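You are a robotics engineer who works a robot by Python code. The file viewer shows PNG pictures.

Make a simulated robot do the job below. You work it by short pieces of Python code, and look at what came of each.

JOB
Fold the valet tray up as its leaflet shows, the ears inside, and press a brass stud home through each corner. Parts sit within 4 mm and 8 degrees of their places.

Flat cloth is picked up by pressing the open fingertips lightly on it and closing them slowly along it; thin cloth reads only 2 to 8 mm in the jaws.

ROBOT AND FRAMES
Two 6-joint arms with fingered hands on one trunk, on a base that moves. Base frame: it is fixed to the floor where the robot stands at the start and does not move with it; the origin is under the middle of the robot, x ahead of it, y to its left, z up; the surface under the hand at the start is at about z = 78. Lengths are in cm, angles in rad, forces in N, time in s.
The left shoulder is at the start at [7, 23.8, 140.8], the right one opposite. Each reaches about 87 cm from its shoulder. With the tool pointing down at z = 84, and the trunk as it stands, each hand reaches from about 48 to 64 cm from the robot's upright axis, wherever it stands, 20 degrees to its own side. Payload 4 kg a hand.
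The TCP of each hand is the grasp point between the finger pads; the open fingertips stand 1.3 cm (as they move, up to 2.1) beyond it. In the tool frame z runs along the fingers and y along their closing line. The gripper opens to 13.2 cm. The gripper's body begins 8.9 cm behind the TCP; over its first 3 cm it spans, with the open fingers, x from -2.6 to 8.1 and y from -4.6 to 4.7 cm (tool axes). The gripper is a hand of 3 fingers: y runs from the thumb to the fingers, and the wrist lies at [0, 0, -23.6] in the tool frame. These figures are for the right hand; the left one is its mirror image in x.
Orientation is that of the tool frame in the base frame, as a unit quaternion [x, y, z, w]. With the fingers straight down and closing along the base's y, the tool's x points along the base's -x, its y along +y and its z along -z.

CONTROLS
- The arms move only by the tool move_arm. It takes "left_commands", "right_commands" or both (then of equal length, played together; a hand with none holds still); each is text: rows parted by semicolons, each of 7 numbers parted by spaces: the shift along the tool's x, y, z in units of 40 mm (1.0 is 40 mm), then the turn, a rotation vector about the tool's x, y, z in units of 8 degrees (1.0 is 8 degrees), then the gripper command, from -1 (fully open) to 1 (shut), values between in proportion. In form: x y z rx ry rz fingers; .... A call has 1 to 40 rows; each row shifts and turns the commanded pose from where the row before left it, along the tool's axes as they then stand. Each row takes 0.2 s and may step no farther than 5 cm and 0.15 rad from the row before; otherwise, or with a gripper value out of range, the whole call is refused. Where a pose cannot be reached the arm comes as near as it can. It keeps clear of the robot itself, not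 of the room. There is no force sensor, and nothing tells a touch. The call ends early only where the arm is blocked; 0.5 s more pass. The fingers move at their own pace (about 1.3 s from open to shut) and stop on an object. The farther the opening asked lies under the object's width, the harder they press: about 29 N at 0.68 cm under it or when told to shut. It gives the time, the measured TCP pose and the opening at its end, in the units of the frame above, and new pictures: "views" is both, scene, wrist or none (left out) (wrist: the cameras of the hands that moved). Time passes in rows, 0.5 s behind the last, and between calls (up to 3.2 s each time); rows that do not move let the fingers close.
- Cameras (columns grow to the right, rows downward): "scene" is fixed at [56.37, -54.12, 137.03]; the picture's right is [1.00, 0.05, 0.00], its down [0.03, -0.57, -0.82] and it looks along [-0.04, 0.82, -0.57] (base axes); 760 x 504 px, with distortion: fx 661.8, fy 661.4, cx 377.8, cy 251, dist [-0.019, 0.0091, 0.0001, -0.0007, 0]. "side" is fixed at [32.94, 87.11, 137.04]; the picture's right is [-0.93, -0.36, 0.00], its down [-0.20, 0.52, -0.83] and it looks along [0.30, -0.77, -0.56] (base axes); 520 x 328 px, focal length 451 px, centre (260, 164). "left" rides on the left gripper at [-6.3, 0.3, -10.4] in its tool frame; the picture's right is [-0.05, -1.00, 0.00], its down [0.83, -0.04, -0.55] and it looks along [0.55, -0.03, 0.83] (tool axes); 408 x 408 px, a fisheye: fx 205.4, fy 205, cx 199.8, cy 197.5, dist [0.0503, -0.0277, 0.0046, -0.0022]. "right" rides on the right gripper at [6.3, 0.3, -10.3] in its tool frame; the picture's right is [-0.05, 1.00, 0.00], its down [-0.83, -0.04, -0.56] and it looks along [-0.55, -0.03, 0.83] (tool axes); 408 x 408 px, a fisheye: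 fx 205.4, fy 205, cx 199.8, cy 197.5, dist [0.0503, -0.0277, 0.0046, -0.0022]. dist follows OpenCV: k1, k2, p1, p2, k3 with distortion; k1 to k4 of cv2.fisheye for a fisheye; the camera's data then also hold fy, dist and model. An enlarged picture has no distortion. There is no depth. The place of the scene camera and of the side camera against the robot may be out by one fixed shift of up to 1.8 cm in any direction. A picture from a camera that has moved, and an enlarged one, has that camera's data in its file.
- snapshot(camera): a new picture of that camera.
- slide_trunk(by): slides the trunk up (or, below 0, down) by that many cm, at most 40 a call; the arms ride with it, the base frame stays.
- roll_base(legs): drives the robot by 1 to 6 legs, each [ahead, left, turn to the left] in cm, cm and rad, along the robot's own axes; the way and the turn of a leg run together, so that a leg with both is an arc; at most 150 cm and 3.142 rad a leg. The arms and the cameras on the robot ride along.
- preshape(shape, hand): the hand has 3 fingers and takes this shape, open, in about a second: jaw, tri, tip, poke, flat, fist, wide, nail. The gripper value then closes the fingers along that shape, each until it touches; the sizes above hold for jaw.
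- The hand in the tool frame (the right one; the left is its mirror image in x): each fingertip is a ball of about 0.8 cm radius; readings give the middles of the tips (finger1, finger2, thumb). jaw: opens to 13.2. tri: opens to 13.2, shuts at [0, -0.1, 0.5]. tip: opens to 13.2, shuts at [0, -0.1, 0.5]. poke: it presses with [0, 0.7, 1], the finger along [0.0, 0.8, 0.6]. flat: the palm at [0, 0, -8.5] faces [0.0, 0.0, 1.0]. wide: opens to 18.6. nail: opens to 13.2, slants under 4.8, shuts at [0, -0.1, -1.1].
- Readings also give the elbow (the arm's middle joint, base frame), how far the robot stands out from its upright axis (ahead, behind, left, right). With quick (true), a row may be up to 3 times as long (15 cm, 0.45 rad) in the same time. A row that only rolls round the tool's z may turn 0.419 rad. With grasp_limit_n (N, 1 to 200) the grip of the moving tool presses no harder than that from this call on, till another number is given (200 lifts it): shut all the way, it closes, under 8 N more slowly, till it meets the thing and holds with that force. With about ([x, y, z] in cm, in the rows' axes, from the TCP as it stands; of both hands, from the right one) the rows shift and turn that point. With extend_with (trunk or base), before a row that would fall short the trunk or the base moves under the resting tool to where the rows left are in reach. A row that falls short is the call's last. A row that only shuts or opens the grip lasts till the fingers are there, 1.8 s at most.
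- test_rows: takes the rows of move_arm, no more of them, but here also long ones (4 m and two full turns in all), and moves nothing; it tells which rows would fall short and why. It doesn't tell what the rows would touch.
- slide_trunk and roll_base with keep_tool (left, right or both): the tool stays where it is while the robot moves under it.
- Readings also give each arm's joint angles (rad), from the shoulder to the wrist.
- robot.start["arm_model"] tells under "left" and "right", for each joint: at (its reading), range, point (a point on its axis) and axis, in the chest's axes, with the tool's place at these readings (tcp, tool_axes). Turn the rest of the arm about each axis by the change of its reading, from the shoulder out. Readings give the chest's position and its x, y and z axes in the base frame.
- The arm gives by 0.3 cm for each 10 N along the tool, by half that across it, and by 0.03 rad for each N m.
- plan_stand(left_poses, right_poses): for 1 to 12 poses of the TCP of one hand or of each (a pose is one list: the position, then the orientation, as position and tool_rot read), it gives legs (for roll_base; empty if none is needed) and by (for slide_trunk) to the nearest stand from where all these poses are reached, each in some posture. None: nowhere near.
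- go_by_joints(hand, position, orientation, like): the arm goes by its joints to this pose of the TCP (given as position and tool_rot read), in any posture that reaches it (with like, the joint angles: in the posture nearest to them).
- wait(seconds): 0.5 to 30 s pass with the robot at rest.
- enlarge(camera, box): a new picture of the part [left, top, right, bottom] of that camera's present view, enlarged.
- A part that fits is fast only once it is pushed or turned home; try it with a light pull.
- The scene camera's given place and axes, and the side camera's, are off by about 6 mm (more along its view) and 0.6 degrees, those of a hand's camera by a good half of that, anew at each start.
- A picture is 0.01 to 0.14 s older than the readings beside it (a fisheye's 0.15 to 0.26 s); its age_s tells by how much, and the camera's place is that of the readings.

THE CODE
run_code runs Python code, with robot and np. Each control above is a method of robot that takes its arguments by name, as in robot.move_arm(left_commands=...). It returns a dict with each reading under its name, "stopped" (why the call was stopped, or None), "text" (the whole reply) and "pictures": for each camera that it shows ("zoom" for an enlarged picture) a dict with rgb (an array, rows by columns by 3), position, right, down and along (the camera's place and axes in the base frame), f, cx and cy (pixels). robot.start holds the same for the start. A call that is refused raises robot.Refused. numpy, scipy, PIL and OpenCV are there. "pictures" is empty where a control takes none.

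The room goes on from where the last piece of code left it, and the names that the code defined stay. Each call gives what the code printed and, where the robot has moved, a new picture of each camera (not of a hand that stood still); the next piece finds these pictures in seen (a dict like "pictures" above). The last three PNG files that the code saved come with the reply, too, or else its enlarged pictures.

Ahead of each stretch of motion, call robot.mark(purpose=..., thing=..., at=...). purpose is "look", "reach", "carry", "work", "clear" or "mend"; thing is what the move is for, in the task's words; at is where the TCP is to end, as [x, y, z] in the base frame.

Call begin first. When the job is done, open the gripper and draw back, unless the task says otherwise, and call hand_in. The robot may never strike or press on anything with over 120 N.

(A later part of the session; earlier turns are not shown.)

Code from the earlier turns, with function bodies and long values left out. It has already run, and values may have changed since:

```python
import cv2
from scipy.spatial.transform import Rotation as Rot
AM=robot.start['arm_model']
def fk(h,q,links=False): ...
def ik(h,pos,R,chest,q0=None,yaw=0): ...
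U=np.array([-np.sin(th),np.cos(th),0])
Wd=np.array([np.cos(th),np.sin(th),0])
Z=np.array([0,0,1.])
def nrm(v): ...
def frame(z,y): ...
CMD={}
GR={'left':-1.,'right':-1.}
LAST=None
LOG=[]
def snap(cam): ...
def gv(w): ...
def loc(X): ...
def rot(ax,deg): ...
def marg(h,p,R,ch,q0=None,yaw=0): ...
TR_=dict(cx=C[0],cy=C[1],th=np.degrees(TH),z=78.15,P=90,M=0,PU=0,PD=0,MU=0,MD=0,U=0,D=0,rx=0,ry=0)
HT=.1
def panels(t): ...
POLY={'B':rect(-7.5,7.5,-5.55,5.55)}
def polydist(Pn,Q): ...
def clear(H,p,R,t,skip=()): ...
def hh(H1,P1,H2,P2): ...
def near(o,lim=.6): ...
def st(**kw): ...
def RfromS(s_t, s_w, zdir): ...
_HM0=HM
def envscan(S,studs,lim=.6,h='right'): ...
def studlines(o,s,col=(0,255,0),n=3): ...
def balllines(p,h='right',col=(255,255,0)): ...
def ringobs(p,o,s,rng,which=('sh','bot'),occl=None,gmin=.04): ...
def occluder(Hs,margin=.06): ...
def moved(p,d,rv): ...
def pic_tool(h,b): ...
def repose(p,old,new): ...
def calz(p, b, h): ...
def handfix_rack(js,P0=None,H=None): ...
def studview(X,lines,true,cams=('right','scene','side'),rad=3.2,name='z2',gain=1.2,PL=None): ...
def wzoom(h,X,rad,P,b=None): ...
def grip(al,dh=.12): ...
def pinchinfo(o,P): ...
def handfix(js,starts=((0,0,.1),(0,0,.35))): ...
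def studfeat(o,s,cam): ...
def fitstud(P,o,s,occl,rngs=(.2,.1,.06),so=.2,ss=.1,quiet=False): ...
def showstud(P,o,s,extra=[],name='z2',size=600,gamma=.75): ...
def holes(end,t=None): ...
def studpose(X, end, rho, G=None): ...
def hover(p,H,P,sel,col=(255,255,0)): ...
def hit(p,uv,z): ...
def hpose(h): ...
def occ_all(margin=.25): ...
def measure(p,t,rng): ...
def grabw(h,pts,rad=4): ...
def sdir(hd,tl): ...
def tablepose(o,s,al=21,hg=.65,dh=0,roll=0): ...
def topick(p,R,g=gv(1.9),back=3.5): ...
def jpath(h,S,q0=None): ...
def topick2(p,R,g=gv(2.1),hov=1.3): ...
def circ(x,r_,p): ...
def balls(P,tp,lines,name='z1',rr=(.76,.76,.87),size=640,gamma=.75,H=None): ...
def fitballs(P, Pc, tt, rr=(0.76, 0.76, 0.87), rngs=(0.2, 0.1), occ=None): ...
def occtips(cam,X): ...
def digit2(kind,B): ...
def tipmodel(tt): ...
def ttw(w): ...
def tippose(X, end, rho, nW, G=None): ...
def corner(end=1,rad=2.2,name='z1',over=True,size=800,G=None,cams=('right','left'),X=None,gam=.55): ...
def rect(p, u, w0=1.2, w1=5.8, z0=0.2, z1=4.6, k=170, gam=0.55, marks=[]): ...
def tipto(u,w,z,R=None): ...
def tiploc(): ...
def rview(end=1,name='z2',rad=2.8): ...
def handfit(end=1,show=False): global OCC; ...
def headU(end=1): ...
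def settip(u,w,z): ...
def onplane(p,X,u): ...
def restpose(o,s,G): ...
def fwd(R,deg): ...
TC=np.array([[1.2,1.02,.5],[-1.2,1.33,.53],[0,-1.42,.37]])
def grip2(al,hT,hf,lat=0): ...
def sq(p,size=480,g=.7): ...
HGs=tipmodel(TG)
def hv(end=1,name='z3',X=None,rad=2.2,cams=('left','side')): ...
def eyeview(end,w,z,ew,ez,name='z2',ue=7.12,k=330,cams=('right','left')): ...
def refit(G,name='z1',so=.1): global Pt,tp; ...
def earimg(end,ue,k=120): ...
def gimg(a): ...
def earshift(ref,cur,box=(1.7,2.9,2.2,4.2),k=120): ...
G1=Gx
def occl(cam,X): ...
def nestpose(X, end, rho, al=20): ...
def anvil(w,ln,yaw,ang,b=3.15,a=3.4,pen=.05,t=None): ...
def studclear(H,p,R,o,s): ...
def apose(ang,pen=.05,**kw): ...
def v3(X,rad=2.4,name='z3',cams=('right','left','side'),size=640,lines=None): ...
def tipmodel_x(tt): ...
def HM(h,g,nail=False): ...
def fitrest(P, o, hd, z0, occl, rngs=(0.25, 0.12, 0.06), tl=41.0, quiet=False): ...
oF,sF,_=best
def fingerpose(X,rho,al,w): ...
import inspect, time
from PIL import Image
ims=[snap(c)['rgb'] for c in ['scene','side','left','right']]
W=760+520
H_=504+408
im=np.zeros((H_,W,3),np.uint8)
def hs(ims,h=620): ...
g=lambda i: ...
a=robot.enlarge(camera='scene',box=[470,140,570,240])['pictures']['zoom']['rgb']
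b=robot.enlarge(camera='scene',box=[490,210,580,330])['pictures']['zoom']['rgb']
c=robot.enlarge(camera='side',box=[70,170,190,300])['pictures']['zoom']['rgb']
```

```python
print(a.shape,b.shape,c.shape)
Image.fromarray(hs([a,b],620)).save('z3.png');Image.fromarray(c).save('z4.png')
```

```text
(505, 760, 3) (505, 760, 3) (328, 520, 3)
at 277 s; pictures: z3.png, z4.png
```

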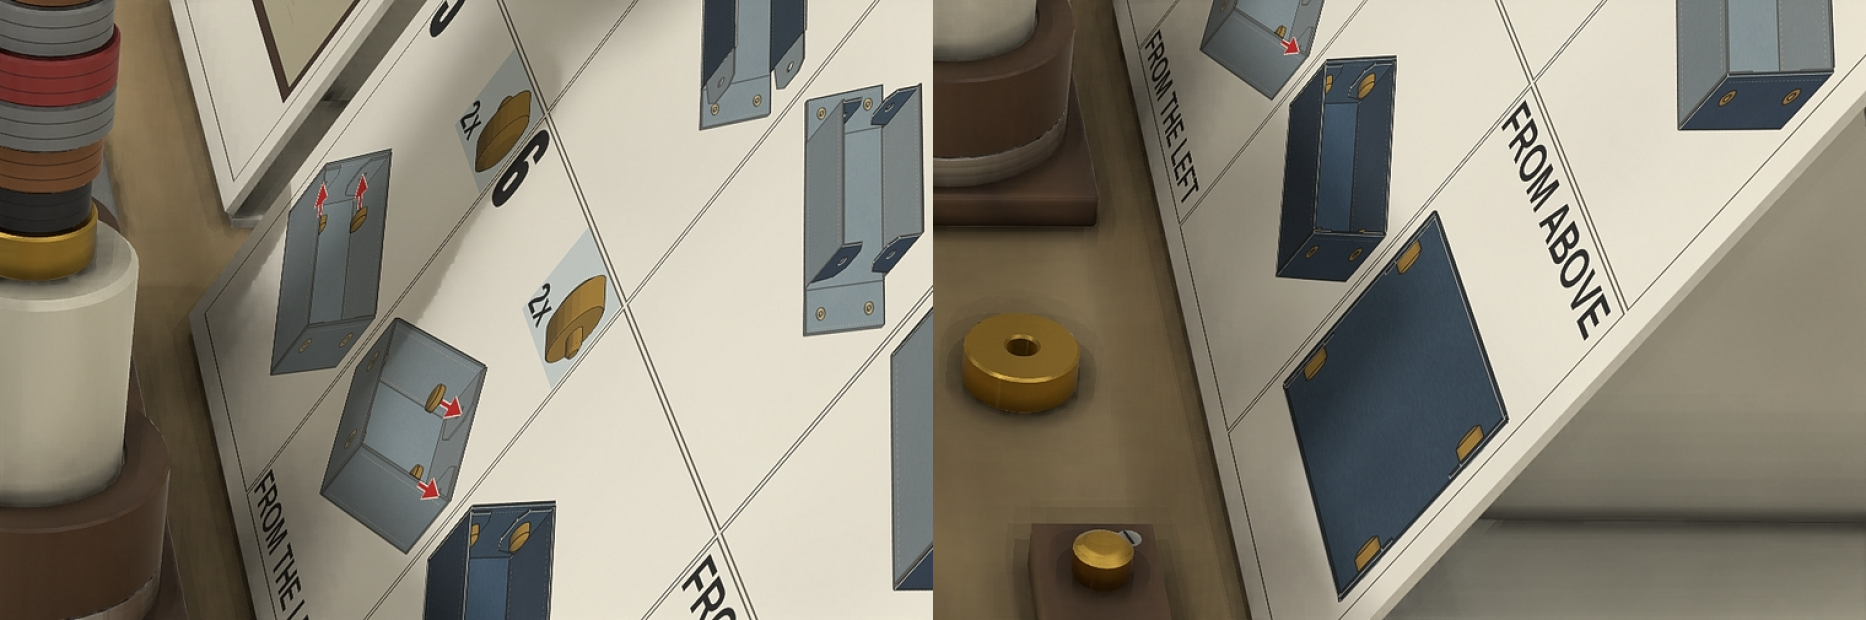

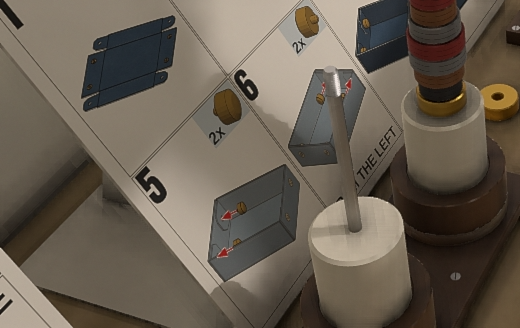

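```python
print('G1',G1,'TC',TC)
print('oF',loc(oF),sF@U,sF@Wd,sF[2])
for h in('left','right'): print(h,np.round(LAST[h+'_joint angles'],2),np.round(AM[h]['range'],2).tolist())
print(LAST['chest position'],LAST['robot x, y, heading'])
for w in(1,2,4,6,9,12):
    H=HM('right',gv(w));
    print(w,[(str(t),H[0][H[2]==t][[0,-1]].round(1).tolist(),H[1][H[2]==t][[0,-1]].round(2).tolist()) for t in dict.fromkeys(H[2]) if t.startswith(('f-','T','t'))])
print(list(dict.fromkeys(H[2])),len(H[0]))
p,R=hpose('right');print(loc(ttw(2.2)@R.T+p))
t0=time.time();clear(H,p,R,TR_);print(time.time()-t0)
G=grip2(22,.88,.8)
p,R=restpose(oF+Z*.05,sF,G);print(loc(p),(R.T@np.array([U,Wd,Z]).T).round(2))
print(near(clear(HM('right',gv(1.9)),p,R,TR_)),marg('right',p,R,LAST['chest position'],None,LAST['robot x, y, heading'][2]))
```

```text
G1 (array([-1.43126884, -0.23521634,  0.90419885]), array([-0.79168595, -0.45331722,  0.4095569 ]), None) TC [[ 1.2   1.02  0.5 ]
 [-1.2   1.33  0.53]
 [ 0.   -1.42  0.37]]
oF [5.26 4.58 0.78] 0.3027101334317804 0.9530826696135618 -6.123233995736766e-17
left [ 0.06 -0.09  0.    1.32  1.14 -1.57 -0.19] [[-1.15, 2.97], [-0.4, 2.57], [0.0, 0.0], [0.03, 2.51], [-2.86, 2.86], [-2.01, 2.01], [-3.0, 3.0]]
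right [-0.03 -0.06  0.    1.7   0.78 -1.76  1.38] [[-1.15, 2.97], [-0.4, 2.57], [0.0, 0.0], [0.03, 2.51], [-2.86, 2.86], [-2.01, 2.01], [-3.0, 3.0]]
[-1.7, 6.73, 128.68] [-2.07, 6.92, 0.35]
1 [('f-1ball', [[-1.2, 1.3, 0.5], [-1.2, 1.3, 0.5]], [0.76, 0.76]), ('f-1dist', [[-1.2, 1.7, 0.2], [-1.2, 3.0, -0.8]], [0.78, 0.86]), ('f-1mid', [[-1.2, 3.0, -0.8], [-1.2, 4.5, -4.0]], [0.88, 0.91]), ('f-1prox', [[-1.2, 4.5, -4.0], [-1.2, 3.0, -9.1]], [0.94, 0.94]), ('f-1nail', [[-1.6, 1.4, 1.4], [-0.8, 2.0, 1.0]], [0.07, 0.07]), ('Tball', [[0.0, -1.4, 0.4], [0.0, -1.4, 0.4]], [0.87, 0.87]), ('Tdist', [[0.0, -1.7, -0.0], [0.0, -2.6, -1.3]], [0.9, 0.97]), ('Tmid', [[0.0, -2.6, -1.3], [0.0, -4.4, -4.2]], [0.99, 1.02]), ('Tprox', [[0.0, -4.4, -4.2], [0.0, -3.0, -9.1]], [1.05, 1.05]), ('Tnail', [[-0.4, -1.9, 1.3], [0.4, -2.4, 0.7]], [0.07, 0.07])]
2 [('f-1ball', [[-1.2, 1.8, 0.5], [-1.2, 1.8, 0.5]], [0.76, 0.76]), ('f-1dist', [[-1.2, 2.2, 0.2], [-1.2, 3.4, -0.9]], [0.78, 0.86]), ('f-1mid', [[-1.2, 3.4, -0.9], [-1.2, 4.7, -4.1]], [0.88, 0.91]), ('f-1prox', [[-1.2, 4.7, -4.1], [-1.2, 3.0, -9.1]], [0.94, 0.94]), ('f-1nail', [[-1.6, 2.0, 1.4], [-0.8, 2.6, 1.0]], [0.07, 0.07]), ('Tball', [[0.0, -1.9, 0.4], [0.0, -1.9, 0.4]], [0.87, 0.87]), ('Tdist', [[0.0, -2.2, -0.0], [0.0, -3.0, -1.4]], [0.9, 0.97]), ('Tmid', [[0.0, -3.0, -1.4], [0.0, -4.7, -4.3]], [0.99, 1.02]), ('Tprox', [[0.0, -4.7, -4.3], [0.0, -3.0, -9.1]], [1.05, 1.05]), ('Tnail', [[-0.4, -2.5, 1.2], [0.4, -2.9, 0.6]], [0.07, 0.07])]
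4 [('f-1ball', [[-1.2, 2.8, 0.5], [-1.2, 2.8, 0.5]], [0.76, 0.76]), ('f-1dist', [[-1.2, 3.2, 0.1], [-1.2, 4.2, -1.1]], [0.78, 0.86]), ('f-1mid', [[-1.2, 4.2, -1.1], [-1.2, 5.1, -4.3]], [0.88, 0.91]), ('f-1prox', [[-1.2, 5.1, -4.3], [-1.2, 3.0, -9.1]], [0.94, 0.94]), ('f-1nail', [[-1.6, 3.1, 1.3], [-0.8, 3.6, 0.8]], [0.07, 0.07]), ('Tball', [[0.0, -2.9, 0.4], [0.0, -2.9, 0.4]], [0.87, 0.87]), ('Tdist', [[0.0, -3.1, -0.1], [0.0, -3.8, -1.5]], [0.9, 0.97]), ('Tmid', [[0.0, -3.8, -1.5], [0.0, -5.1, -4.5]], [0.99, 1.02]), ('Tprox', [[0.0, -5.1, -4.5], [0.0, -3.0, -9.1]], [1.05, 1.05]), ('Tnail', [[-0.4, -3.6, 1.2], [0.4, -3.9, 0.5]], [0.07, 0.07])]
6 [('f-1ball', [[-1.2, 3.8, 0.5], [-1.2, 3.8, 0.5]], [0.76, 0.76]), ('f-1dist', [[-1.2, 4.1, 0.1], [-1.2, 5.0, -1.3]], [0.78, 0.86]), ('f-1mid', [[-1.2, 5.0, -1.3], [-1.2, 5.4, -4.6]], [0.88, 0.91]), ('f-1prox', [[-1.2, 5.4, -4.6], [-1.2, 3.0, -9.1]], [0.94, 0.94]), ('f-1nail', [[-1.6, 4.2, 1.3], [-0.8, 4.7, 0.7]], [0.07, 0.07]), ('Tball', [[0.0, -3.9, 0.4], [0.0, -3.9, 0.4]], [0.87, 0.87]), ('Tdist', [[0.0, -4.1, -0.1], [0.0, -4.6, -1.6]], [0.9, 0.97]), ('Tmid', [[0.0, -4.6, -1.6], [0.0, -5.6, -4.7]], [0.99, 1.02]), ('Tprox', [[0.0, -5.6, -4.7], [0.0, -3.0, -9.1]], [1.05, 1.05]), ('Tnail', [[-0.4, -4.6, 1.1], [0.4, -4.9, 0.4]], [0.07, 0.07])]
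9 [('f-1ball', [[-1.2, 5.3, 0.5], [-1.2, 5.3, 0.5]], [0.76, 0.76]), ('f-1dist', [[-1.2, 5.5, 0.0], [-1.2, 6.1, -1.5]], [0.78, 0.86]), ('f-1mid', [[-1.2, 6.1, -1.5], [-1.2, 6.0, -4.9]], [0.88, 0.91]), ('f-1prox', [[-1.2, 6.0, -4.9], [-1.2, 3.0, -9.1]], [0.94, 0.94]), ('f-1nail', [[-1.6, 5.8, 1.2], [-0.8, 6.2, 0.5]], [0.07, 0.07]), ('Tball', [[0.0, -5.4, 0.4], [0.0, -5.4, 0.4]], [0.87, 0.87]), ('Tdist', [[0.0, -5.5, -0.1], [0.0, -5.8, -1.7]], [0.9, 0.97]), ('Tmid', [[0.0, -5.8, -1.7], [0.0, -6.3, -5.0]], [0.99, 1.02]), ('Tprox', [[0.0, -6.3, -5.0], [0.0, -3.0, -9.1]], [1.05, 1.05]), ('Tnail', [[-0.4, -6.2, 1.0], [0.4, -6.4, 0.3]], [0.07, 0.07])]
12 [('f-1ball', [[-1.2, 6.8, 0.5], [-1.2, 6.8, 0.5]], [0.76, 0.76]), ('f-1dist', [[-1.2, 6.9, -0.0], [-1.2, 7.2, -1.6]], [0.78, 0.86]), ('f-1mid', [[-1.2, 7.2, -1.6], [-1.2, 6.6, -5.2]], [0.88, 0.91]), ('f-1prox', [[-1.2, 6.6, -5.2], [-1.2, 3.0, -9.1]], [0.94, 0.94]), ('f-1nail', [[-1.6, 7.5, 1.0], [-0.8, 7.7, 0.4]], [0.07, 0.07]), ('Tball', [[0.0, -6.9, 0.4], [0.0, -6.9, 0.4]], [0.87, 0.87]), ('Tdist', [[0.0, -7.0, -0.1], [0.0, -7.0, -1.7]], [0.9, 0.97]), ('Tmid', [[0.0, -7.0, -1.7], [0.0, -7.0, -5.4]], [0.99, 1.02]), ('Tprox', [[0.0, -7.0, -5.4], [0.0, -3.0, -9.1]], [1.05, 1.05]), ('Tnail', [[-0.4, -7.8, 0.9], [0.4, -7.9, 0.2]], [0.07, 0.07])]
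[np.str_('f+1ball'), np.str_('f+1dist'), np.str_('f+1mid'), np.str_('f+1prox'), np.str_('f+1nail'), np.str_('f-1ball'), np.str_('f-1dist'), np.str_('f-1mid'), np.str_('f-1prox'), np.str_('f-1nail'), np.str_('Tball'), np.str_('Tdist'), np.str_('Tmid'), np.str_('Tprox'), np.str_('Tnail'), np.str_('palm'), np.str_('wrist'), np.str_('cam')] 89
[[2.59 3.57 1.11]
 [4.37 1.99 0.84]
 [5.45 4.49 3.93]]
0.0056073665618896484
[4.55 3.2  1.02] [[-0.61 -0.7  -0.37]
 [ 0.77 -0.63 -0.1 ]
 [ 0.16  0.34 -0.93]]
{'B': (-0.76, 'f+1ball'), 'P': (-0.06, 'Tnail'), 'PU': (-0.39, 'f-1dist'), 'MU': (-0.17, 'f+1prox'), 'U': (-0.47, 'f-1mid'), 'table': (-0.87, 'f+1nail')} (np.float64(-0.04250357972068037), array([-0.12217609, -0.40143   ,  0.        ,  1.85801154,  0.00357123,
       -1.74492747,  2.8539785 ]))
at 277 s; pictures: none, as the robot has not moved
```

```python
_panels0=panels
def panels(t):
    D=_panels0(t);p=t.get('pit',0)
    if not p: return D
    c,u,w,z=D['B'];Q=Rot.from_rotvec(nrm(np.cross(z,u))*np.radians(p)).as_matrix()
    return {n:(c+Q@(o-c),Q@a,Q@b,Q@d) for n,(o,a,b,d) in D.items()}
def stand(hx,hy,th,pit=90,t=None,**kw):
    # tray pitched about its near hinge line, whose middle is at hx,hy on the table
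    t=dict(t or TR_,th=th,pit=pit,cx=0,cy=0,z=0,rx=0,ry=0);u=panels(t)['B'][1];c=np.array([hx,hy,78.15])-7.5*u
    t.update(cx=c[0],cy=c[1],z=c[2]);t['U']=max(t['U'],pit)
    if pit>85: t['PU']=max(t['PU'],pit-.5);t['MU']=max(t['MU'],pit-.5)
    t.update(kw);return t
def TT(t,u,w,z): c,a,b,d=panels(t)['B'];return c+u*a+w*b+z*d
def LT(t,X): c,a,b,d=panels(t)['B'];Y=np.array(X)-c;return np.stack([Y@a,Y@b,Y@d],-1).round(2)
GS=(np.array([-1.42,-.28,.86]),nrm([-.842,-.351,.409]),None)
def cpose(t,sg,rho,G=GS,up=0,X=None,s=None):
    # head's underside on the ear (plus up), stud straight down
    c,a,b,d=panels(t)['B'];X=TT(t,7.12,sg*3.4,2.4) if X is None else X
    R=RfromS(G[1],-Z if s is None else s,-d*np.cos(np.radians(rho))+sg*b*np.sin(np.radians(rho)));return X+Z*up-R@G[0],R
ts=stand(41,12,90,P=90,M=90)
print(np.round(panels(ts)['B'],2))
for sg in(1,-1):
    for rho in(0,10,20,25,30,35,40,45,50,55,60):
        p,R=cpose(ts,sg,rho,up=.05)
        c1=clear(HGs,p,R,ts);c2=clear(HM('right',gv(1.8)),p+Z*.1,R,ts)
        f=lambda c:{k:v for k,v in near(c,.45).items() if k in('P','M','B','D','PD','MD')}
        print(sg,rho,f(c1),'|',f(c2))
print(near(c1))
```

```text
[[41.   12.   85.65]
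 [-0.    0.   -1.  ]
 [ 0.    1.    0.  ]
 [-1.    0.    0.  ]]
1 0 {'B': (0.44, 'f+1nail'), 'P': (-0.92, 'Tdist')} | {'B': (0.31, 'f+1nail'), 'P': (-0.87, 'Tdist')}
1 10 {'P': (-0.94, 'Tdist')} | {'B': (0.2, 'f+1nail'), 'P': (-0.9, 'Tdist')}
1 20 {'P': (-0.52, 'Tdist')} | {'B': (0.15, 'f+1nail'), 'P': (-0.89, 'Tdist')}
1 25 {'P': (-0.37, 'Tdist')} | {'B': (0.13, 'f+1nail'), 'P': (-0.67, 'Tdist')}
1 30 {'P': (-0.22, 'Tdist')} | {'B': (0.09, 'f+1nail'), 'P': (-0.54, 'Tdist')}
1 35 {'B': (0.37, 'f+1mid'), 'P': (-0.08, 'Tball')} | {'B': (0.07, 'f+1mid'), 'P': (-0.43, 'Tball')}
1 40 {'B': (0.2, 'f-1mid'), 'P': (-0.07, 'Tnail')} | {'B': (-0.1, 'f+1mid'), 'P': (-0.32, 'Tball')}
1 45 {'B': (-0.04, 'f-1mid'), 'P': (-0.07, 'Tnail')} | {'B': (-0.26, 'f-1mid'), 'P': (-0.2, 'Tball')}
1 50 {'B': (-0.27, 'f-1mid'), 'P': (-0.03, 'Tnail'), 'M': (0.22, 'f-1prox')} | {'B': (-0.51, 'f-1mid'), 'P': (-0.07, 'Tnail'), 'M': (0.19, 'f-1prox')}
1 55 {'B': (-0.49, 'f-1mid'), 'P': (0.07, 'Tnail'), 'M': (-0.31, 'f-1prox')} | {'B': (-0.75, 'f-1mid'), 'P': (-0.07, 'Tnail'), 'M': (-0.33, 'f-1prox')}
1 60 {'B': (-0.69, 'f-1mid'), 'P': (0.19, 'Tnail'), 'M': (-0.94, 'f-1prox')} | {'B': (-0.89, 'f-1mid'), 'P': (0.09, 'Tnail'), 'M': (-0.94, 'f-1prox')}
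-1 0 {'B': (0.44, 'f+1nail'), 'M': (-0.89, 'f+1mid')} | {'B': (0.31, 'f+1nail'), 'M': (-0.8, 'f+1dist')}
-1 10 {'M': (-0.89, 'f+1mid')} | {'M': (-0.81, 'f+1dist')}
-1 20 {'M': (-0.83, 'f-1dist')} | {'M': (-0.87, 'f+1mid')}
-1 25 {'M': (-0.83, 'f-1dist')} | {'M': (-0.89, 'f+1mid')}
-1 30 {'M': (-0.7, 'f-1dist')} | {'B': (0.31, 'Tnail'), 'M': (-0.88, 'f+1mid')}
-1 35 {'B': (0.37, 'Tnail'), 'M': (-0.47, 'f-1dist')} | {'B': (0.15, 'Tnail'), 'M': (-0.81, 'f+1mid')}
-1 40 {'B': (0.27, 'Tnail'), 'M': (-0.28, 'f+1mid')} | {'B': (0.01, 'Tnail'), 'M': (-0.68, 'f+1mid')}
-1 45 {'B': (0.18, 'Tnail'), 'P': (0.36, 'Tprox'), 'M': (-0.17, 'f+1mid')} | {'B': (-0.07, 'Tnail'), 'P': (0.25, 'Tprox'), 'M': (-0.55, 'f+1mid')}
-1 50 {'B': (0.11, 'Tnail'), 'P': (-0.3, 'cam'), 'M': (-0.06, 'f+1mid')} | {'B': (-0.07, 'Tnail'), 'P': (-0.3, 'cam'), 'PD': (0.42, 'cam'), 'M': (-0.4, 'f+1mid')}
-1 55 {'B': (0.04, 'Tnail'), 'P': (-0.89, 'cam'), 'PD': (0.2, 'cam'), 'M': (0.07, 'f+1mid')} | {'B': (-0.13, 'Tball'), 'P': (-0.89, 'cam'), 'PD': (0.1, 'cam'), 'M': (-0.22, 'f+1mid')}
-1 60 {'B': (-0.14, 'Tprox'), 'P': (-1.15, 'cam'), 'PD': (0.09, 'cam'), 'M': (0.2, 'f+1mid')} | {'B': (-0.28, 'Tmid'), 'P': (-1.15, 'cam'), 'PD': (-0.01, 'cam'), 'M': (-0.07, 'f+1nail')}
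{'B': (-0.14, 'Tprox'), 'P': (-1.15, 'cam'), 'PD': (0.09, 'cam'), 'M': (0.2, 'f+1mid'), 'MU': (0.16, 'f-1ball'), 'U': (0.43, 'f-1ball')}
at 277 s; pictures: none, as the robot has not moved
```

```python
from scipy.optimize import minimize
oF_,sF_=np.array(oF),np.array(sF);vF=nrm(np.cross(sF_,Z));vF*=np.sign(vF@U)   # toward the near end
def cornerpinch(x,fi,thumbnear):
    thN,thF,hN,hF,al=x
    a,b=np.radians([thN,thF]);rN,rF=((.87,.76) if thumbnear else (.76,.87))
    N=oF_-hN*sF_+(.775+rN)*(np.cos(a)*vF+np.sin(a)*Z);F=oF_-hF*sF_+(.775+rF)*(-np.cos(b)*vF+np.sin(b)*Z)
    Tb,Fb=(N,F) if thumbnear else (F,N);L=np.linalg.norm(Tb-Fb);w=np.sqrt(L*L-1.44-.0064)-1.74
    tt=ttw(w);v=nrm(tt[fi]-tt[2]);vw=nrm(Fb-Tb)
    R=rot(vw,al)@frame(vw,-Z)@frame(v,[0,0,1.]).T
    ang=[np.degrees(np.arccos(nrm(A-B)@n_)) for A,B,n_ in((N,F,np.cos(a)*vF+np.sin(a)*Z),(F,N,-np.cos(b)*vF+np.sin(b)*Z))]
    return Tb-R@tt[2],R,w,ang
def cost(x,fi,tn,ear=-.05,pr=False):
    p,R,w,ang=cornerpinch(x,fi,tn);H=tipmodel(ttw(w+.45));X=H[0]@R.T+p;pen=0;o={}
    for n,(o_,e1,e2,nn) in panels(TR_).items():
        if n not in('B','P','PU','U','MU','M'): continue
        Y=X-o_;d=(np.hypot(polydist(POLY[n],np.stack([Y@e1,Y@e2],1)),np.maximum(abs(Y@nn)-HT,0))-H[1]);k=d.argmin();o[n]=(round(float(d[k]),2),str(H[2][k]));pen+=max(0,(ear if n=='PU' else .03 if n=='B' else .1)-d[k])
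    if pr: print(x.round(2),'w',round(w,2),'ang',np.round(ang),near(o,.5),(R.T@np.array([U,Wd,Z]).T).round(2).tolist(),marg('right',p,R,LAST['chest position'],None,.35))
    return max(ang)+150*pen
best={}
for tn,fi in((True,0),(True,1),(False,0),(False,1)):
    for ear in(.05,-.3):
        r_=minimize(cost,[40,8,.55,.55,0],args=(fi,tn,ear),method='Powell',bounds=[(0,80),(3,25),(.15,.78),(.15,.78),(-25,25)],options=dict(maxfev=500,xtol=.02,ftol=.005))
        print(tn,fi,ear,round(r_.fun,1));cost(r_.x,fi,tn,ear,True);best[tn,fi,ear]=r_.x
```

```text
True 0 0.05 34.5
[55.85 10.51  0.68  0.68  5.91] w 0.64 ang [32. 34.] {'B': (0.03, 'f+1nail'), 'P': (0.38, 'f+1ball'), 'PU': (0.07, 'Tmid')} [[-0.17, 0.98, -0.09], [-0.91, -0.19, -0.38], [0.39, -0.02, -0.92]] (np.float64(-0.18495176517074174), array([ 0.17093187, -0.40143   ,  0.        ,  1.49413374, -0.15799813,
       -2.00713   ,  0.75088705]))
True 0 -0.3 30.1
[47.77 10.18  0.66  0.66  5.08] w 0.77 ang [28. 30.] {'B': (0.03, 'f+1nail'), 'P': (0.36, 'f+1ball'), 'PU': (-0.25, 'Tmid')} [[-0.14, 0.99, -0.06], [-0.93, -0.16, -0.32], [0.32, -0.01, -0.95]] (np.float64(-0.21724218663851155), array([ 0.15031825, -0.40143   ,  0.        ,  1.53945293, -0.16828625,
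       -2.00713   ,  0.70412712]))
True 1 0.05 158.1
[4.417e+01 1.064e+01 6.000e-01 4.100e-01 2.000e-02] w 0.82 ang [27. 29.] {'B': (0.03, 'f-1nail'), 'P': (-0.76, 'f-1dist'), 'PU': (0.09, 'Tmid')} [[0.71, 0.69, 0.12], [-0.65, 0.72, -0.25], [0.26, -0.1, -0.96]] (np.float64(-0.43460408908195325), array([ 0.21458386, -0.40143   ,  0.        ,  1.43367324, -0.19670957,
       -2.00713   , -0.22991049]))
True 1 -0.3 154.1
[3.484e+01 9.890e+00 5.800e-01 3.700e-01 1.000e-02] w 0.95 ang [22. 23.] {'B': (0.03, 'f-1nail'), 'P': (-0.77, 'f-1dist'), 'PU': (-0.24, 'Tmid'), 'U': (0.46, 'Tnail')} [[0.71, 0.7, 0.08], [-0.68, 0.71, -0.19], [0.19, -0.07, -0.98]] (np.float64(-0.5098783560021882), array([ 0.17220641, -0.40143   ,  0.        ,  1.50751079, -0.19520486,
       -1.98817648, -0.24146462]))
False 0 0.05 68.4
[79.37 17.88  0.32  0.34 -6.13] w -0.01 ang [51. 46.] {'B': (0.07, 'Tnail'), 'P': (-0.02, 'f-1ball'), 'PU': (0.06, 'f+1mid')} [[0.27, -0.94, 0.21], [0.81, 0.34, 0.47], [0.52, -0.05, -0.86]] (np.float64(-2.027177091327466), array([ 0.05055485, -0.40143   ,  0.        ,  1.69511003, -0.3330639 ,
       -2.00712994,  3.00197   ]))
False 0 -0.3 56.9
[69.76 15.78  0.21  0.39 -6.11] w 0.27 ang [45. 41.] {'B': (0.03, 'Tnail'), 'P': (0.02, 'Tball'), 'PU': (-0.29, 'f+1mid')} [[0.3, -0.94, 0.15], [0.83, 0.33, 0.44], [0.46, 0.0, -0.89]] (np.float64(-1.9952842215240234), array([ 0.02594328, -0.40143   ,  0.        ,  1.74424636, -0.30033173,
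       -2.00712995,  3.00197   ]))
False 1 0.05 188.1
[60.18 14.72  0.45  0.32  5.91] w 0.48 ang [39. 36.] {'B': (0.03, 'Tnail'), 'P': (-0.89, 'Tdist'), 'PU': (0.26, 'f-1mid')} [[-0.75, -0.65, -0.1], [0.57, -0.72, 0.39], [0.33, -0.23, -0.92]] (np.float64(-0.39930589621151513), array([ 0.34465486, -0.40143   ,  0.        ,  1.19159295, -0.27017985,
       -2.00713   ,  2.9176136 ]))
False 1 -0.3 188.8
[43.9  12.65  0.6   0.55  0.09] w 0.79 ang [29. 27.] {'B': (0.03, 'Tnail'), 'P': (-0.96, 'Tmid'), 'PU': (-0.23, 'f-1mid')} [[-0.68, -0.72, -0.12], [0.68, -0.68, 0.25], [0.26, -0.09, -0.96]] (np.float64(-0.3424020433188598), array([ 0.1957287 , -0.40143   ,  0.        ,  1.47275016, -0.2226017 ,
       -2.00712999,  2.93423657]))
at 277 s; pictures: none, as the robot has not moved
```

```python
HL=lambda w:_HM0('left',gv(w))
def dpinch(t,name,a,b,gam,sgn=1):
    # left pinch on an end wall at (a along it, b up it); tool z in the wall's plane, gam from the left; fingers outside
    o,e1,e2,nn=panels(t)[name];z=-e2*np.cos(np.radians(gam))-sgn*e1*np.sin(np.radians(gam));R=frame(z,-nn)
    return o+a*e1+b*e2-.5*z,R
for Dang in(69,60,50):
  for gam in(35,45,55,65):
    bst=None
    for a in np.arange(-1.2,4.6,.3):
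      for b in(2.6,2.9,3.2):
        t=st(D=Dang,P=87);p,R=dpinch(t,'D',a,b,gam);c=clear(HL(.3),p,R,t,skip=[('D','f'),('D','T')]);m=min(v[0] for v in c.values())
        hi=b+1.2*np.sin(np.radians(gam));
        if hi<3.95 and (bst is None or min(m,.25)+.02*a>bst[0]): bst=(min(m,.25)+.02*a,round(a,1),b,near(c,.5))
    print(Dang,gam,bst[1:])
```

```text
69 35 (np.float64(0.6), 3.2, {'PD': (0.29, 'Tdist')})
69 45 (np.float64(0.0), 2.9, {'PD': (0.41, 'Tdist')})
69 55 (np.float64(-0.3), 2.9, {'PD': (0.34, 'Tmid'), 'MD': (0.49, 'Tnail')})
69 65 (np.float64(-0.6), 2.6, {'PD': (0.22, 'Tmid'), 'MD': (0.16, 'Tnail'), 'table': (0.16, 'f+1mid')})
60 35 (np.float64(0.9), 3.2, {'PD': (0.31, 'Tdist')})
60 45 (np.float64(0.3), 2.9, {'PD': (0.26, 'Tdist'), 'table': (0.42, 'f+1mid')})
60 55 (np.float64(0.0), 2.9, {'PD': (0.16, 'Tmid'), 'table': (0.16, 'f+1mid')})
60 65 (np.float64(-0.3), 2.6, {'PD': (-0.17, 'Tmid'), 'table': (-0.35, 'f+1mid')})
50 35 (np.float64(4.5), 3.2, {'PD': (0.46, 'Tnail'), 'table': (0.21, 'f+1mid')})
50 45 (np.float64(4.5), 2.9, {'P': (0.41, 'Tmid'), 'PD': (0.27, 'Tnail'), 'table': (-0.25, 'f+1mid')})
50 55 (np.float64(4.5), 2.9, {'P': (0.24, 'Tmid'), 'PD': (0.23, 'Tmid'), 'table': (-0.48, 'f+1mid')})
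50 65 (np.float64(4.5), 2.6, {'P': (-0.09, 'Tmid'), 'PD': (-0.11, 'Tmid'), 'table': (-1.0, 'f+1prox')})
at 277 s; pictures: none, as the robot has not moved
```

```python
def chest(b,z): return np.array([b[0]+.36*np.cos(b[2])-0*np.sin(b[2]),b[1]-.2,z])
print([(l['robot x, y, heading'],l['chest position']) for l in LOG[::max(1,len(LOG)//14)]])
QL=np.array([.06,-.09,0,1.32,1.14,-1.57,-.19]);QR=np.array([-.03,-.06,0,1.7,.78,-1.76,1.38])
def mbest(h,p,R,b,z,q0s=None):
    out=[]
    s=1 if h=='right' else -1
    for q0 in q0s or ([.1,0,0,1.4,0,-1.,0],[.1,0,0,1.4,s*1.2,-1.,s*1.],[.1,0,0,1.4,-s*1.2,-1.,-s*1.],[.1,0,0,1.4,0,1.,0]):
        out.append(marg(h,p,R,chest(b,z),np.array(q0,float),b[2]))
        if out[-1][0]>.15: break
    m,q=max(out,key=lambda o:o[0]);return round(float(m),2),q.round(2)
b=(-2.07,6.92,.35)
for th in(90,105,120):
  for Dg in(60,):
    ts=stand(41.5,12,th,P=88,D=Dg);pl=dpinch(ts,'D',0,2.9,50);pr=cpose(ts,1,43)
    print(th,'L wrist',(pl[0]-23.6*pl[1][:,2]).round(1),'R wrist',(pr[0]-23.6*pr[1][:,2]).round(1),hh(HL(.3),pl,HGs,pr))
    for b in((-2.07,6.92,.35),(-2,12,0),(-8,14,0),(-12,14,0),(-8,4,.2),(-12,2,.3),(-8,-4,.45)):
        for z in(128.7,137): print('  ',b,z,mbest('left',*pl,b,z),mbest('right',*pr,b,z))
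```

```text
[([-3.21, 19.04, 0.003], [-2.56, 19.25, 140.71]), ([-3.02, 11.59, -0.002], [-2.93, 11.76, 140.74]), ([-3.02, 11.59, -0.002], [-2.82, 11.71, 140.67]), ([-3.08, 21.31, 0.001], [-3.08, 21.32, 140.68]), ([-3.08, 21.31, 0.001], [-3.2, 21.29, 140.65]), ([-2.8, 18.14, -0.004], [-3.02, 18.24, 140.62]), ([-2.8, 18.14, -0.004], [-3.06, 18.18, 140.65]), ([-6.32, 13.23, 0.158], [-6.04, 13.83, 128.68]), ([-6.32, 13.23, 0.158], [-6.01, 13.67, 128.79]), ([-6.32, 13.23, 0.158], [-5.9, 13.69, 128.72]), ([-2.07, 6.92, 0.35], [-1.67, 6.69, 128.74]), ([-2.07, 6.92, 0.35], [-1.49, 6.73, 128.73]), ([-2.07, 6.92, 0.35], [-1.57, 6.79, 128.66]), ([-2.07, 6.92, 0.35], [-1.65, 6.73, 128.7]), ([-2.07, 6.92, 0.35], [-1.55, 6.93, 128.75]), ([-2.07, 6.92, 0.35], [-1.59, 6.92, 128.75])]
90 L wrist [ 25.6  30.5 102.3] R wrist [23.   0.8 89.8] (1.74, 'Tprox', 'cam')
   (-2.07, 6.92, 0.35) 128.7 (-0.17, array([-0.21, -0.4 ,  0.  ,  1.95, -2.27,  1.52,  2.16])) (-0.23, array([-0.61, -0.39,  0.  ,  1.87,  0.95, -0.49, -0.3 ]))
   (-2.07, 6.92, 0.35) 137 (-0.21, array([-0.24, -0.37,  0.  ,  1.75, -2.25,  1.35,  1.99])) (-0.11, array([-0.47, -0.27,  0.  ,  1.51,  1.5 , -0.35, -0.77]))
   (-2, 12, 0) 128.7 (-0.16, array([-0.46, -0.32,  0.  ,  2.21, -2.28,  1.22,  2.3 ])) (-0.11, array([-0.47, -0.4 ,  0.  ,  1.75,  0.94, -0.81, -0.43]))
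   (-2, 12, 0) 137 (-0.05, array([-0.44, -0.22,  0.  ,  1.95, -2.11,  1.03,  2.11])) (-0.17, array([-0.37, -0.33,  0.  ,  1.42,  1.19, -0.62, -0.69]))
   (-8, 14, 0) 128.7 (-0.19, array([-0.26, -0.35,  0.  ,  2.05, -2.36,  1.21,  2.35])) (-0.19, array([-0.31, -0.35,  0.  ,  1.68,  0.84, -0.77, -0.26]))
   (-8, 14, 0) 137 (-0.09, array([-0.26, -0.25,  0.  ,  1.8 , -2.18,  1.02,  2.16])) (-0.09, array([-0.2 , -0.25,  0.  ,  1.31,  1.18, -0.61, -0.58]))
   (-12, 14, 0) 128.7 (-0.14, array([-0.12, -0.3 ,  0.  ,  1.94, -2.35,  1.17,  2.4 ])) (-0.15, array([-0.18, -0.31,  0.  ,  1.57,  0.83, -0.75, -0.2 ]))
   (-12, 14, 0) 137 (-0.06, array([-0.13, -0.22,  0.  ,  1.69, -2.17,  1.  ,  2.19])) (-0.07, array([-0.07, -0.24,  0.  ,  1.2 ,  1.19, -0.59, -0.56]))
   (-8, 4, 0.2) 128.7 (-0.01, array([-0.1 , -0.17,  0.  ,  1.93, -2.17,  1.32,  2.36])) (-0.14, array([-0.32, -0.4 ,  0.  ,  1.62,  0.86, -0.6 , -0.27]))
   (-8, 4, 0.2) 137 (0.03, array([-0.11, -0.13,  0.  ,  1.68, -2.06,  1.18,  2.13])) (-0.18, array([-0.22, -0.34,  0.  ,  1.29,  1.24, -0.4 , -0.64]))
   (-12, 2, 0.3) 128.7 (-0.08, array([ 0.09, -0.24,  0.  ,  1.71, -2.2 ,  1.37,  2.3 ])) (-0.07, array([-0.24, -0.37,  0.  ,  1.58, -2.35,  0.46,  3.  ]))
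   (-12, 2, 0.3) 137 (-0.03, array([ 0.09, -0.19,  0.  ,  1.45, -2.1 ,  1.23,  2.08])) (-0.12, array([-0.12, -0.28,  0.  ,  1.23,  1.27, -0.31, -0.56]))
   (-8, -4, 0.45) 128.7 (-0.06, array([ 0.13, -0.22,  0.  ,  1.67, -2.14,  1.5 ,  2.25])) (-0.14, array([-0.31, -0.4 ,  0.  ,  1.62,  0.76, -0.38, -0.08]))
   (-8, -4, 0.45) 137 (-0.01, array([ 0.12, -0.17,  0.  ,  1.42, -2.07,  1.37,  2.03])) (-0.19, array([-0.21, -0.35,  0.  ,  1.27,  1.49, -0.18, -0.78]))
105 L wrist [ 21.3  25.7 102.3] R wrist [26.5 -3.6 89.8] (1.74, 'Tprox', 'cam')
   (-2.07, 6.92, 0.35) 128.7 (-0.47, array([-0.32, -0.4 ,  0.  ,  1.98, -2.2 ,  1.34,  2.14])) (-0.01, array([-0.54, -0.18,  0.  ,  1.88,  1.04, -0.7 , -0.26]))
   (-2.07, 6.92, 0.35) 137 (-0.24, array([-0.36, -0.4 ,  0.  ,  1.77, -2.17,  1.15,  1.94])) (0.04, array([-0.43, -0.12,  0.  ,  1.52,  1.38, -0.59, -0.62]))
   (-2, 12, 0) 128.7 (-0.28, array([-0.56, -0.4 ,  0.  ,  2.21, -2.26,  1.05,  2.23])) (-0.13, array([-0.39, -0.29,  0.  ,  1.75,  0.92, -1.03, -0.39]))
   (-2, 12, 0) 137 (-0.08, array([-0.58, -0.4 ,  0.  ,  1.98, -2.16,  0.84,  2.01])) (-0.05, array([-0.28, -0.21,  0.  ,  1.4 ,  1.15, -0.88, -0.64]))
   (-8, 14, 0) 128.7 (-0.31, array([-0.35, -0.4 ,  0.  ,  2.05, -2.34,  1.03,  2.32])) (-0.03, array([-0.2 , -0.19,  0.  ,  1.62,  0.97, -1.01, -0.3 ]))
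   (-8, 14, 0) 137 (-0.1, array([-0.38, -0.4 ,  0.  ,  1.83, -2.25,  0.81,  2.11])) (0.02, array([-0.1 , -0.14,  0.  ,  1.25,  1.2 , -0.87, -0.59]))
   (-12, 14, 0) 128.7 (-0.23, array([-0.23, -0.4 ,  0.  ,  1.97, -2.42,  1.  ,  2.39])) (-0.01, array([-0.08, -0.17,  0.  ,  1.51,  0.98, -1.  , -0.28]))
   (-12, 14, 0) 137 (-0.02, array([-0.26, -0.4 ,  0.  ,  1.75, -2.33,  0.78,  2.2 ])) (0.03, array([ 0.03, -0.13,  0.  ,  1.11,  1.22, -0.86, -0.6 ]))
   (-8, 4, 0.2) 128.7 (-0.01, array([-0.28, -0.4 ,  0.  ,  2.05, -2.41,  1.17,  2.34])) (-0.15, array([-0.27, -0.31,  0.  ,  1.65,  0.87, -0.83, -0.26]))
   (-8, 4, 0.2) 137 (-0.13, array([-0.27, -0.29,  0.  ,  1.8 , -2.22,  0.97,  2.16])) (-0.06, array([-0.16, -0.22,  0.  ,  1.29,  1.18, -0.67, -0.57]))
   (-12, 2, 0.3) 128.7 (-0.03, array([-0.08, -0.4 ,  0.  ,  1.85, -2.41,  1.2 ,  2.33])) (-0.06, array([-0.18, -0.22,  0.  ,  1.6 ,  0.89, -0.74, -0.14]))
   (-12, 2, 0.3) 137 (-0.16, array([-0.08, -0.32,  0.  ,  1.61, -2.25,  1.01,  2.15])) (-0.0, array([-0.08, -0.16,  0.  ,  1.22,  1.25, -0.59, -0.52]))
   (-8, -4, 0.45) 128.7 (-0.2, array([-0.07, -0.37,  0.  ,  1.86, -2.34,  1.33,  2.3 ])) (-0.02, array([-0.3 , -0.3 ,  0.  ,  1.67, -2.31,  0.6 ,  3.  ]))
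   (-8, -4, 0.45) 137 (-0.12, array([-0.07, -0.28,  0.  ,  1.61, -2.19,  1.15,  2.1 ])) (-0.06, array([-0.19, -0.22,  0.  ,  1.32,  1.25, -0.45, -0.53]))
120 L wrist [ 18.5  20.  102.3] R wrist [31.1 -7.  89.8] (1.74, 'Tprox', 'cam')
   (-2.07, 6.92, 0.35) 128.7 (-0.81, array([-0.41, -0.4 ,  0.  ,  1.98, -2.11,  1.17,  2.08])) (0.17, array([-0.44,  0.01,  0.  ,  1.83,  1.18, -0.91, -0.29]))
   (-2.07, 6.92, 0.35) 137 (-0.56, array([-0.43, -0.4 ,  0.  ,  1.73,  1.13, -0.97, -1.31])) (0.17, array([-0.34,  0.01,  0.  ,  1.48,  1.39, -0.84, -0.61]))
   (-2, 12, 0) 128.7 (-0.66, array([-0.61, -0.4 ,  0.  ,  2.17, -2.14,  0.88,  2.17])) (0.0, array([-0.25, -0.16,  0.  ,  1.67,  1.02, -1.26, -0.41]))
   (-2, 12, 0) 137 (-0.44, array([-0.6 , -0.4 ,  0.  ,  1.9 ,  1.2 , -0.68, -1.28])) (0.04, array([-0.15, -0.12,  0.  ,  1.3 ,  1.15, -1.12, -0.67]))
   (-8, 14, 0) 128.7 (-0.68, array([-0.39, -0.4 ,  0.  ,  2.02, -2.26,  0.86,  2.29])) (0.08, array([-0.06, -0.08,  0.  ,  1.5 ,  1.08, -1.25, -0.39]))
   (-8, 14, 0) 137 (-0.47, array([-0.4 , -0.4 ,  0.  ,  1.76,  1.09, -0.64, -1.16])) (0.1, array([ 0.04, -0.06,  0.  ,  1.11,  1.21, -1.12, -0.67]))
   (-12, 14, 0) 128.7 (-0.61, array([-0.27, -0.4 ,  0.  ,  1.93, -2.35,  0.83,  2.37])) (0.09, array([ 0.07, -0.07,  0.  ,  1.36,  1.09, -1.23, -0.39]))
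   (-12, 14, 0) 137 (-0.39, array([-0.28, -0.4 ,  0.  ,  1.68, -2.16,  0.59,  2.09])) (0.1, array([ 0.19, -0.06,  0.  ,  0.93,  1.24, -1.11, -0.71]))
   (-8, 4, 0.2) 128.7 (-0.38, array([-0.34, -0.4 ,  0.  ,  2.03, -2.34,  0.99,  2.33])) (-0.0, array([-0.15, -0.16,  0.  ,  1.58,  1.  , -1.07, -0.32]))
   (-8, 4, 0.2) 137 (-0.17, array([-0.37, -0.4 ,  0.  ,  1.81, -2.22,  0.76,  2.1 ])) (0.04, array([-0.05, -0.12,  0.  ,  1.21,  1.2 , -0.93, -0.61]))
   (-12, 2, 0.3) 128.7 (-0.4, array([-0.14, -0.4 ,  0.  ,  1.85, -2.35,  1.03,  2.33])) (0.08, array([-0.08, -0.08,  0.  ,  1.52,  1.06, -0.97, -0.25]))
   (-12, 2, 0.3) 137 (-0.19, array([-0.18, -0.4 ,  0.  ,  1.64, -2.26,  0.81,  2.12])) (0.1, array([ 0.03, -0.06,  0.  ,  1.13,  1.29, -0.86, -0.59]))
   (-8, -4, 0.45) 128.7 (-0.29, array([-0.17, -0.4 ,  0.  ,  1.89, -2.33,  1.15,  2.29])) (0.02, array([-0.22, -0.14,  0.  ,  1.65,  0.99, -0.85, -0.2 ]))
   (-8, -4, 0.45) 137 (-0.08, array([-0.21, -0.4 ,  0.  ,  1.69, -2.28,  0.94,  2.1 ])) (0.06, array([-0.12, -0.1 ,  0.  ,  1.28,  1.27, -0.72, -0.54]))
at 277 s; pictures: none, as the robot has not moved
```

```python
def stand_opt(poses,x0=(-18,10,.1,130),pr=True,zfix=None,lam=0):
    Q=[q for h,p,R,q in poses]
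    def f(x):
        z=zfix or x[3];ms=[marg(h,p,R,chest(x[:3],z),np.array(q,float),x[2])[0] for (h,p,R,_),q in zip(poses,Q)]
        return -min(ms)+max(0,z-140.7)*.05+max(0,x[0]+1)*.05+lam*np.linalg.norm((np.array(x)-x0)*[1,1,40,1])
    sx=np.array(x0,float)+np.vstack([np.zeros(4),np.diag([5,4,.12,4])])
    r_=minimize(f,x0,method='Nelder-Mead',options=dict(initial_simplex=sx,maxfev=160,xatol=.1,fatol=.002));x=r_.x
    if zfix: x[3]=zfix
    if pr:
        print('stand',x.round(2),'margin',round(-r_.fun,3))
        for h,p,R,q in poses: m,q=marg(h,p,R,chest(x[:3],x[3]),np.array(q,float),x[2]);print('   ',h,round(m,2),q.round(2))
    return x
qLs=[0,-.1,0,1.4,1.0,-1.1,-1.1];qRs=[0,-.1,0,1.3,1.1,-.7,-.5]
for th in(90,105):
  for gam,Dg in((50,60),(58,69)):
    ts=stand(41.5,12,th,P=88,D=Dg);pl=dpinch(ts,'D',-.2,2.8,gam);pr=cpose(ts,1,43);print(th,gam,Dg,hh(HL(.3),pl,HGs,pr))
    tf=st(cx=41,P=87);pf=dpinch(tf,'D',-.2,2.8,gam)
    stand_opt([('left',*pl,qLs),('right',*pr,qRs)])
    x=stand_opt([('left',*pl,qLs),('right',*pr,qRs),('left',*pf,QL)])
```

```text
90 50 60 (1.63, 'Tprox', 'cam')
stand [-30.09   5.47   0.19 134.44] margin 0.086
    left 0.09 [ 0.7  -0.16  0.    0.63  1.2  -0.96 -1.21]
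    right 0.09 [ 0.58 -0.15  0.    0.39  1.77 -0.38 -0.94]
stand [ -8.34  18.38  -0.28 131.04] margin -0.005
    left 0.01 [-0.39 -0.15  0.    2.11  0.85 -0.87 -0.64]
    right -0.01 [-0.15 -0.4   0.    1.41  0.84 -0.91 -0.45]
    left -0.01 [ 0.88  0.07  0.    0.19  0.97 -1.41 -0.06]
90 58 69 (2.09, 'Tprox', 'cam')
stand [-3.5430e+01  1.9050e+01 -4.0000e-02  1.2498e+02] margin 0.116
    left 0.12 [ 0.74 -0.13  0.    0.77  1.28 -0.9  -1.18]
    right 0.12 [ 0.77 -0.13  0.    0.42  1.27 -0.61 -0.46]
stand [ -8.54  18.82  -0.2  126.24] margin -0.005
    left -0.0 [-0.3  -0.16  0.    2.08  1.04 -0.99 -0.87]
    right -0.01 [-0.22 -0.4   0.    1.65  0.76 -0.99 -0.28]
    left 0.1 [ 0.81  0.02  0.    0.4   1.05 -1.51  0.04]
105 50 60 (1.63, 'Tprox', 'cam')
stand [-1.763e+01  9.220e+00  1.100e-01  1.297e+02] margin -0.005
    left -0.01 [-0.03 -0.4   0.    1.77  0.65 -0.98 -0.72]
    right 0.01 [ 0.06 -0.16  0.    1.32  1.01 -0.86 -0.26]
stand [-8.7700e+00  1.0870e+01 -1.1000e-01  1.2565e+02] margin -0.011
    left -0.01 [-0.41 -0.4   0.    2.27  0.61 -1.   -0.61]
    right -0.01 [-0.15 -0.4   0.    1.6   0.76 -1.13 -0.32]
    left -0.01 [ 0.98  0.02  0.    0.19  0.88 -1.56 -0.05]
105 58 69 (2.09, 'Tprox', 'cam')
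stand [-1.7360e+01  1.3620e+01  9.0000e-02  1.3006e+02] margin -0.005
    left -0.01 [-0.03 -0.4   0.    1.63  0.91 -0.92 -1.07]
    right 0.09 [ 0.05 -0.07  0.    1.34  1.1  -0.89 -0.28]
stand [ -3.88  25.74  -0.43 137.65] margin -0.028
    left -0.03 [-0.56 -0.4   0.    1.83  1.44 -0.47 -1.59]
    right -0.03 [ 0.1  -0.19  0.    0.99  1.07 -1.18 -0.75]
    left -0.03 [ 0.7   0.09  0.    0.19  1.23 -1.25 -0.2 ]
at 277 s; pictures: none, as the robot has not moved
```

```python
def longrow(h,p,R,g):
    p0,R0=CMD[h];return ' '.join('%.5f'%v for v in np.r_[R0.T@(p-p0)/4,Rot.from_matrix(R0.T@R).as_rotvec()/np.radians(8),g])
Cy=rot(Z,np.degrees(.35));ch=np.array(LAST['chest position'])
for q1 in(-.25,0,.15,.3,.45):
    out=[]
    for q2 in(-.11,-.14,-.17,-.2,-.23):
        p,R=fk('right',np.array([q1,q2,0,1.7,.78,-1.5,1.38]));t=robot.test_rows(right_commands=longrow('right',ch+Cy@p,Cy@R,GR['right']))['text'];out.append(t[:5] if t.startswith('every') else t[:90])
        if not t.startswith('every'): break
    print(q1,out)
```

```text
-0.25 ['every', 'every', 'every', "right hand would fall short: row 1 (row 1: the arm would meet the robot's body; short by 0"]
0 ['every', 'every', 'every', "right hand would fall short: row 1 (row 1: the arm would meet the robot's body; short by 0"]
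0.15 ['every', 'every', 'every', "right hand would fall short: row 1 (row 1: the arm would meet the robot's body; short by 1"]
0.3 ['every', 'every', 'every', "right hand would fall short: row 1 (row 1: the arm would meet the robot's body; short by 1"]
0.45 ['every', 'every', 'every', 'every', "right hand would fall short: row 1 (row 1: the arm would meet the robot's body; short by 8"]
at 277 s; pictures: scene, side
```

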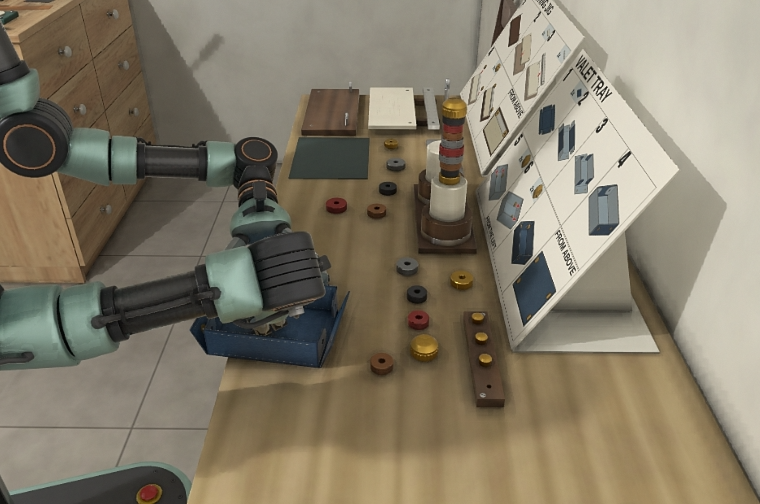

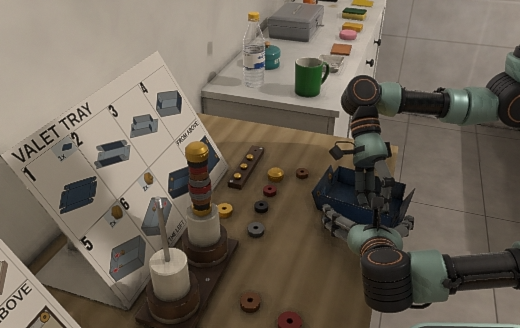

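```python
def q2lim(q1): return np.interp(q1,[.3,.4,.5,.6,.7,1.2],[-.175,-.185,-.213,-.241,-.25,-.25])
def marg(h,p,R,ch,q0=None,yaw=0):
    q,e,mg=ik(h,p,R,np.array(ch,float),q0 if q0 is not None else LAST[h+'_joint angles'],yaw)
    m=min(mg-.03,q[1]-q2lim(q[0]),q[3]-.3)
    return (min(m,0)-e/10 if e>.05 else m),q
for hx in(45,48.5):
 for th in(84,96):
  for gam in(58,63):
    ts=stand(hx,12,th,P=88);pl=dpinch(ts,'D',-.4,2.7,gam);pr=cpose(ts,1,44);print(hx,th,gam,hh(HL(.3),pl,HGs,pr))
    pf=dpinch(TR_,'D',-.4,2.7,gam)
    x=stand_opt([('left',*pl,qLs),('right',*pr,qRs),('left',*pf,[.7,0,0,.6,1,-1.5,0])],x0=(-10,13,0,122))
```

```text
45 84 58 (2.07, 'Tprox', 'cam')
stand [-11.27  45.65  -0.7  127.33] margin 0.014
    left 0.01 [-0.   -0.16  0.    1.76  0.76 -0.6  -0.62]
    right 0.01 [ 0.71 -0.24  0.    0.41  1.13 -1.01 -0.66]
    left 0.02 [ 0.83  0.11  0.    0.32  1.24 -1.16  0.16]
45 84 63 (2.44, 'Tprox', 'cam')
stand [ -1.47  43.09  -0.77 136.92] margin 0.012
    left 0.01 [-0.28 -0.16  0.    1.69  1.37 -0.48 -1.28]
    right 0.01 [ 0.55 -0.21  0.    0.32  1.22 -1.01 -0.95]
    left 0.29 [ 0.38  0.11  0.    0.69  1.44 -1.05  0.06]
45 96 58 (2.07, 'Tprox', 'cam')
stand [-13.39  34.73  -0.56 127.52] margin -0.026
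    left -0.03 [-0.12 -0.2   0.    1.87  0.69 -0.56 -0.59]
    right -0.02 [ 0.58 -0.26  0.    0.62  1.03 -1.11 -0.59]
    left -0.02 [ 0.84  0.14  0.    0.28  1.22 -1.29  0.06]
45 96 63 (2.44, 'Tprox', 'cam')
stand [-14.41  25.1   -0.26 119.37] margin -0.074
    left -0.07 [ 0.03 -0.24  0.    1.94  0.82 -1.   -0.65]
    right -0.07 [ 0.2  -0.25  0.    1.46  0.82 -1.2  -0.1 ]
    left -0.06 [ 0.99  0.01  0.    0.24  1.15 -1.46  0.07]
48.5 84 58 (2.07, 'Tprox', 'cam')
stand [-13.05  36.7   -0.43 121.4 ] margin -0.034
    left -0.03 [ 0.17 -0.21  0.    1.73  0.81 -0.91 -0.66]
    right -0.03 [ 0.37 -0.22  0.    1.17  0.89 -1.05 -0.16]
    left -0.02 [ 0.96 -0.02  0.    0.28  1.09 -1.31  0.18]
48.5 84 63 (2.44, 'Tprox', 'cam')
stand [ -5.14  30.1   -0.32 132.13] margin -0.013
    left -0.01 [-0.06 -0.19  0.    1.64  1.18 -0.94 -1.12]
    right -0.01 [ 0.05 -0.19  0.    1.25  1.04 -0.88 -0.39]
    left -0.01 [ 0.72 -0.06  0.    0.29  1.18 -1.27 -0.09]
48.5 96 58 (2.07, 'Tprox', 'cam')
stand [-11.74  26.29  -0.31 125.83] margin -0.055
    left -0.05 [-0.04 -0.23  0.    1.83  0.83 -0.79 -0.74]
    right -0.06 [ 0.3  -0.23  0.    1.13  0.94 -1.08 -0.32]
    left -0.05 [ 0.9   0.01  0.    0.25  1.09 -1.39  0.03]
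48.5 96 63 (2.44, 'Tprox', 'cam')
stand [-9.9000e+00  1.6760e+01 -5.0000e-02  1.2134e+02] margin -0.069
    left -0.07 [ 0.06 -0.24  0.    1.84  0.96 -1.13 -0.8 ]
    right -0.07 [ 0.02 -0.24  0.    1.63  0.78 -1.04 -0.03]
    left -0.07 [ 0.95 -0.09  0.    0.23  1.06 -1.54 -0.01]
at 277 s; pictures: none, as the robot has not moved
```

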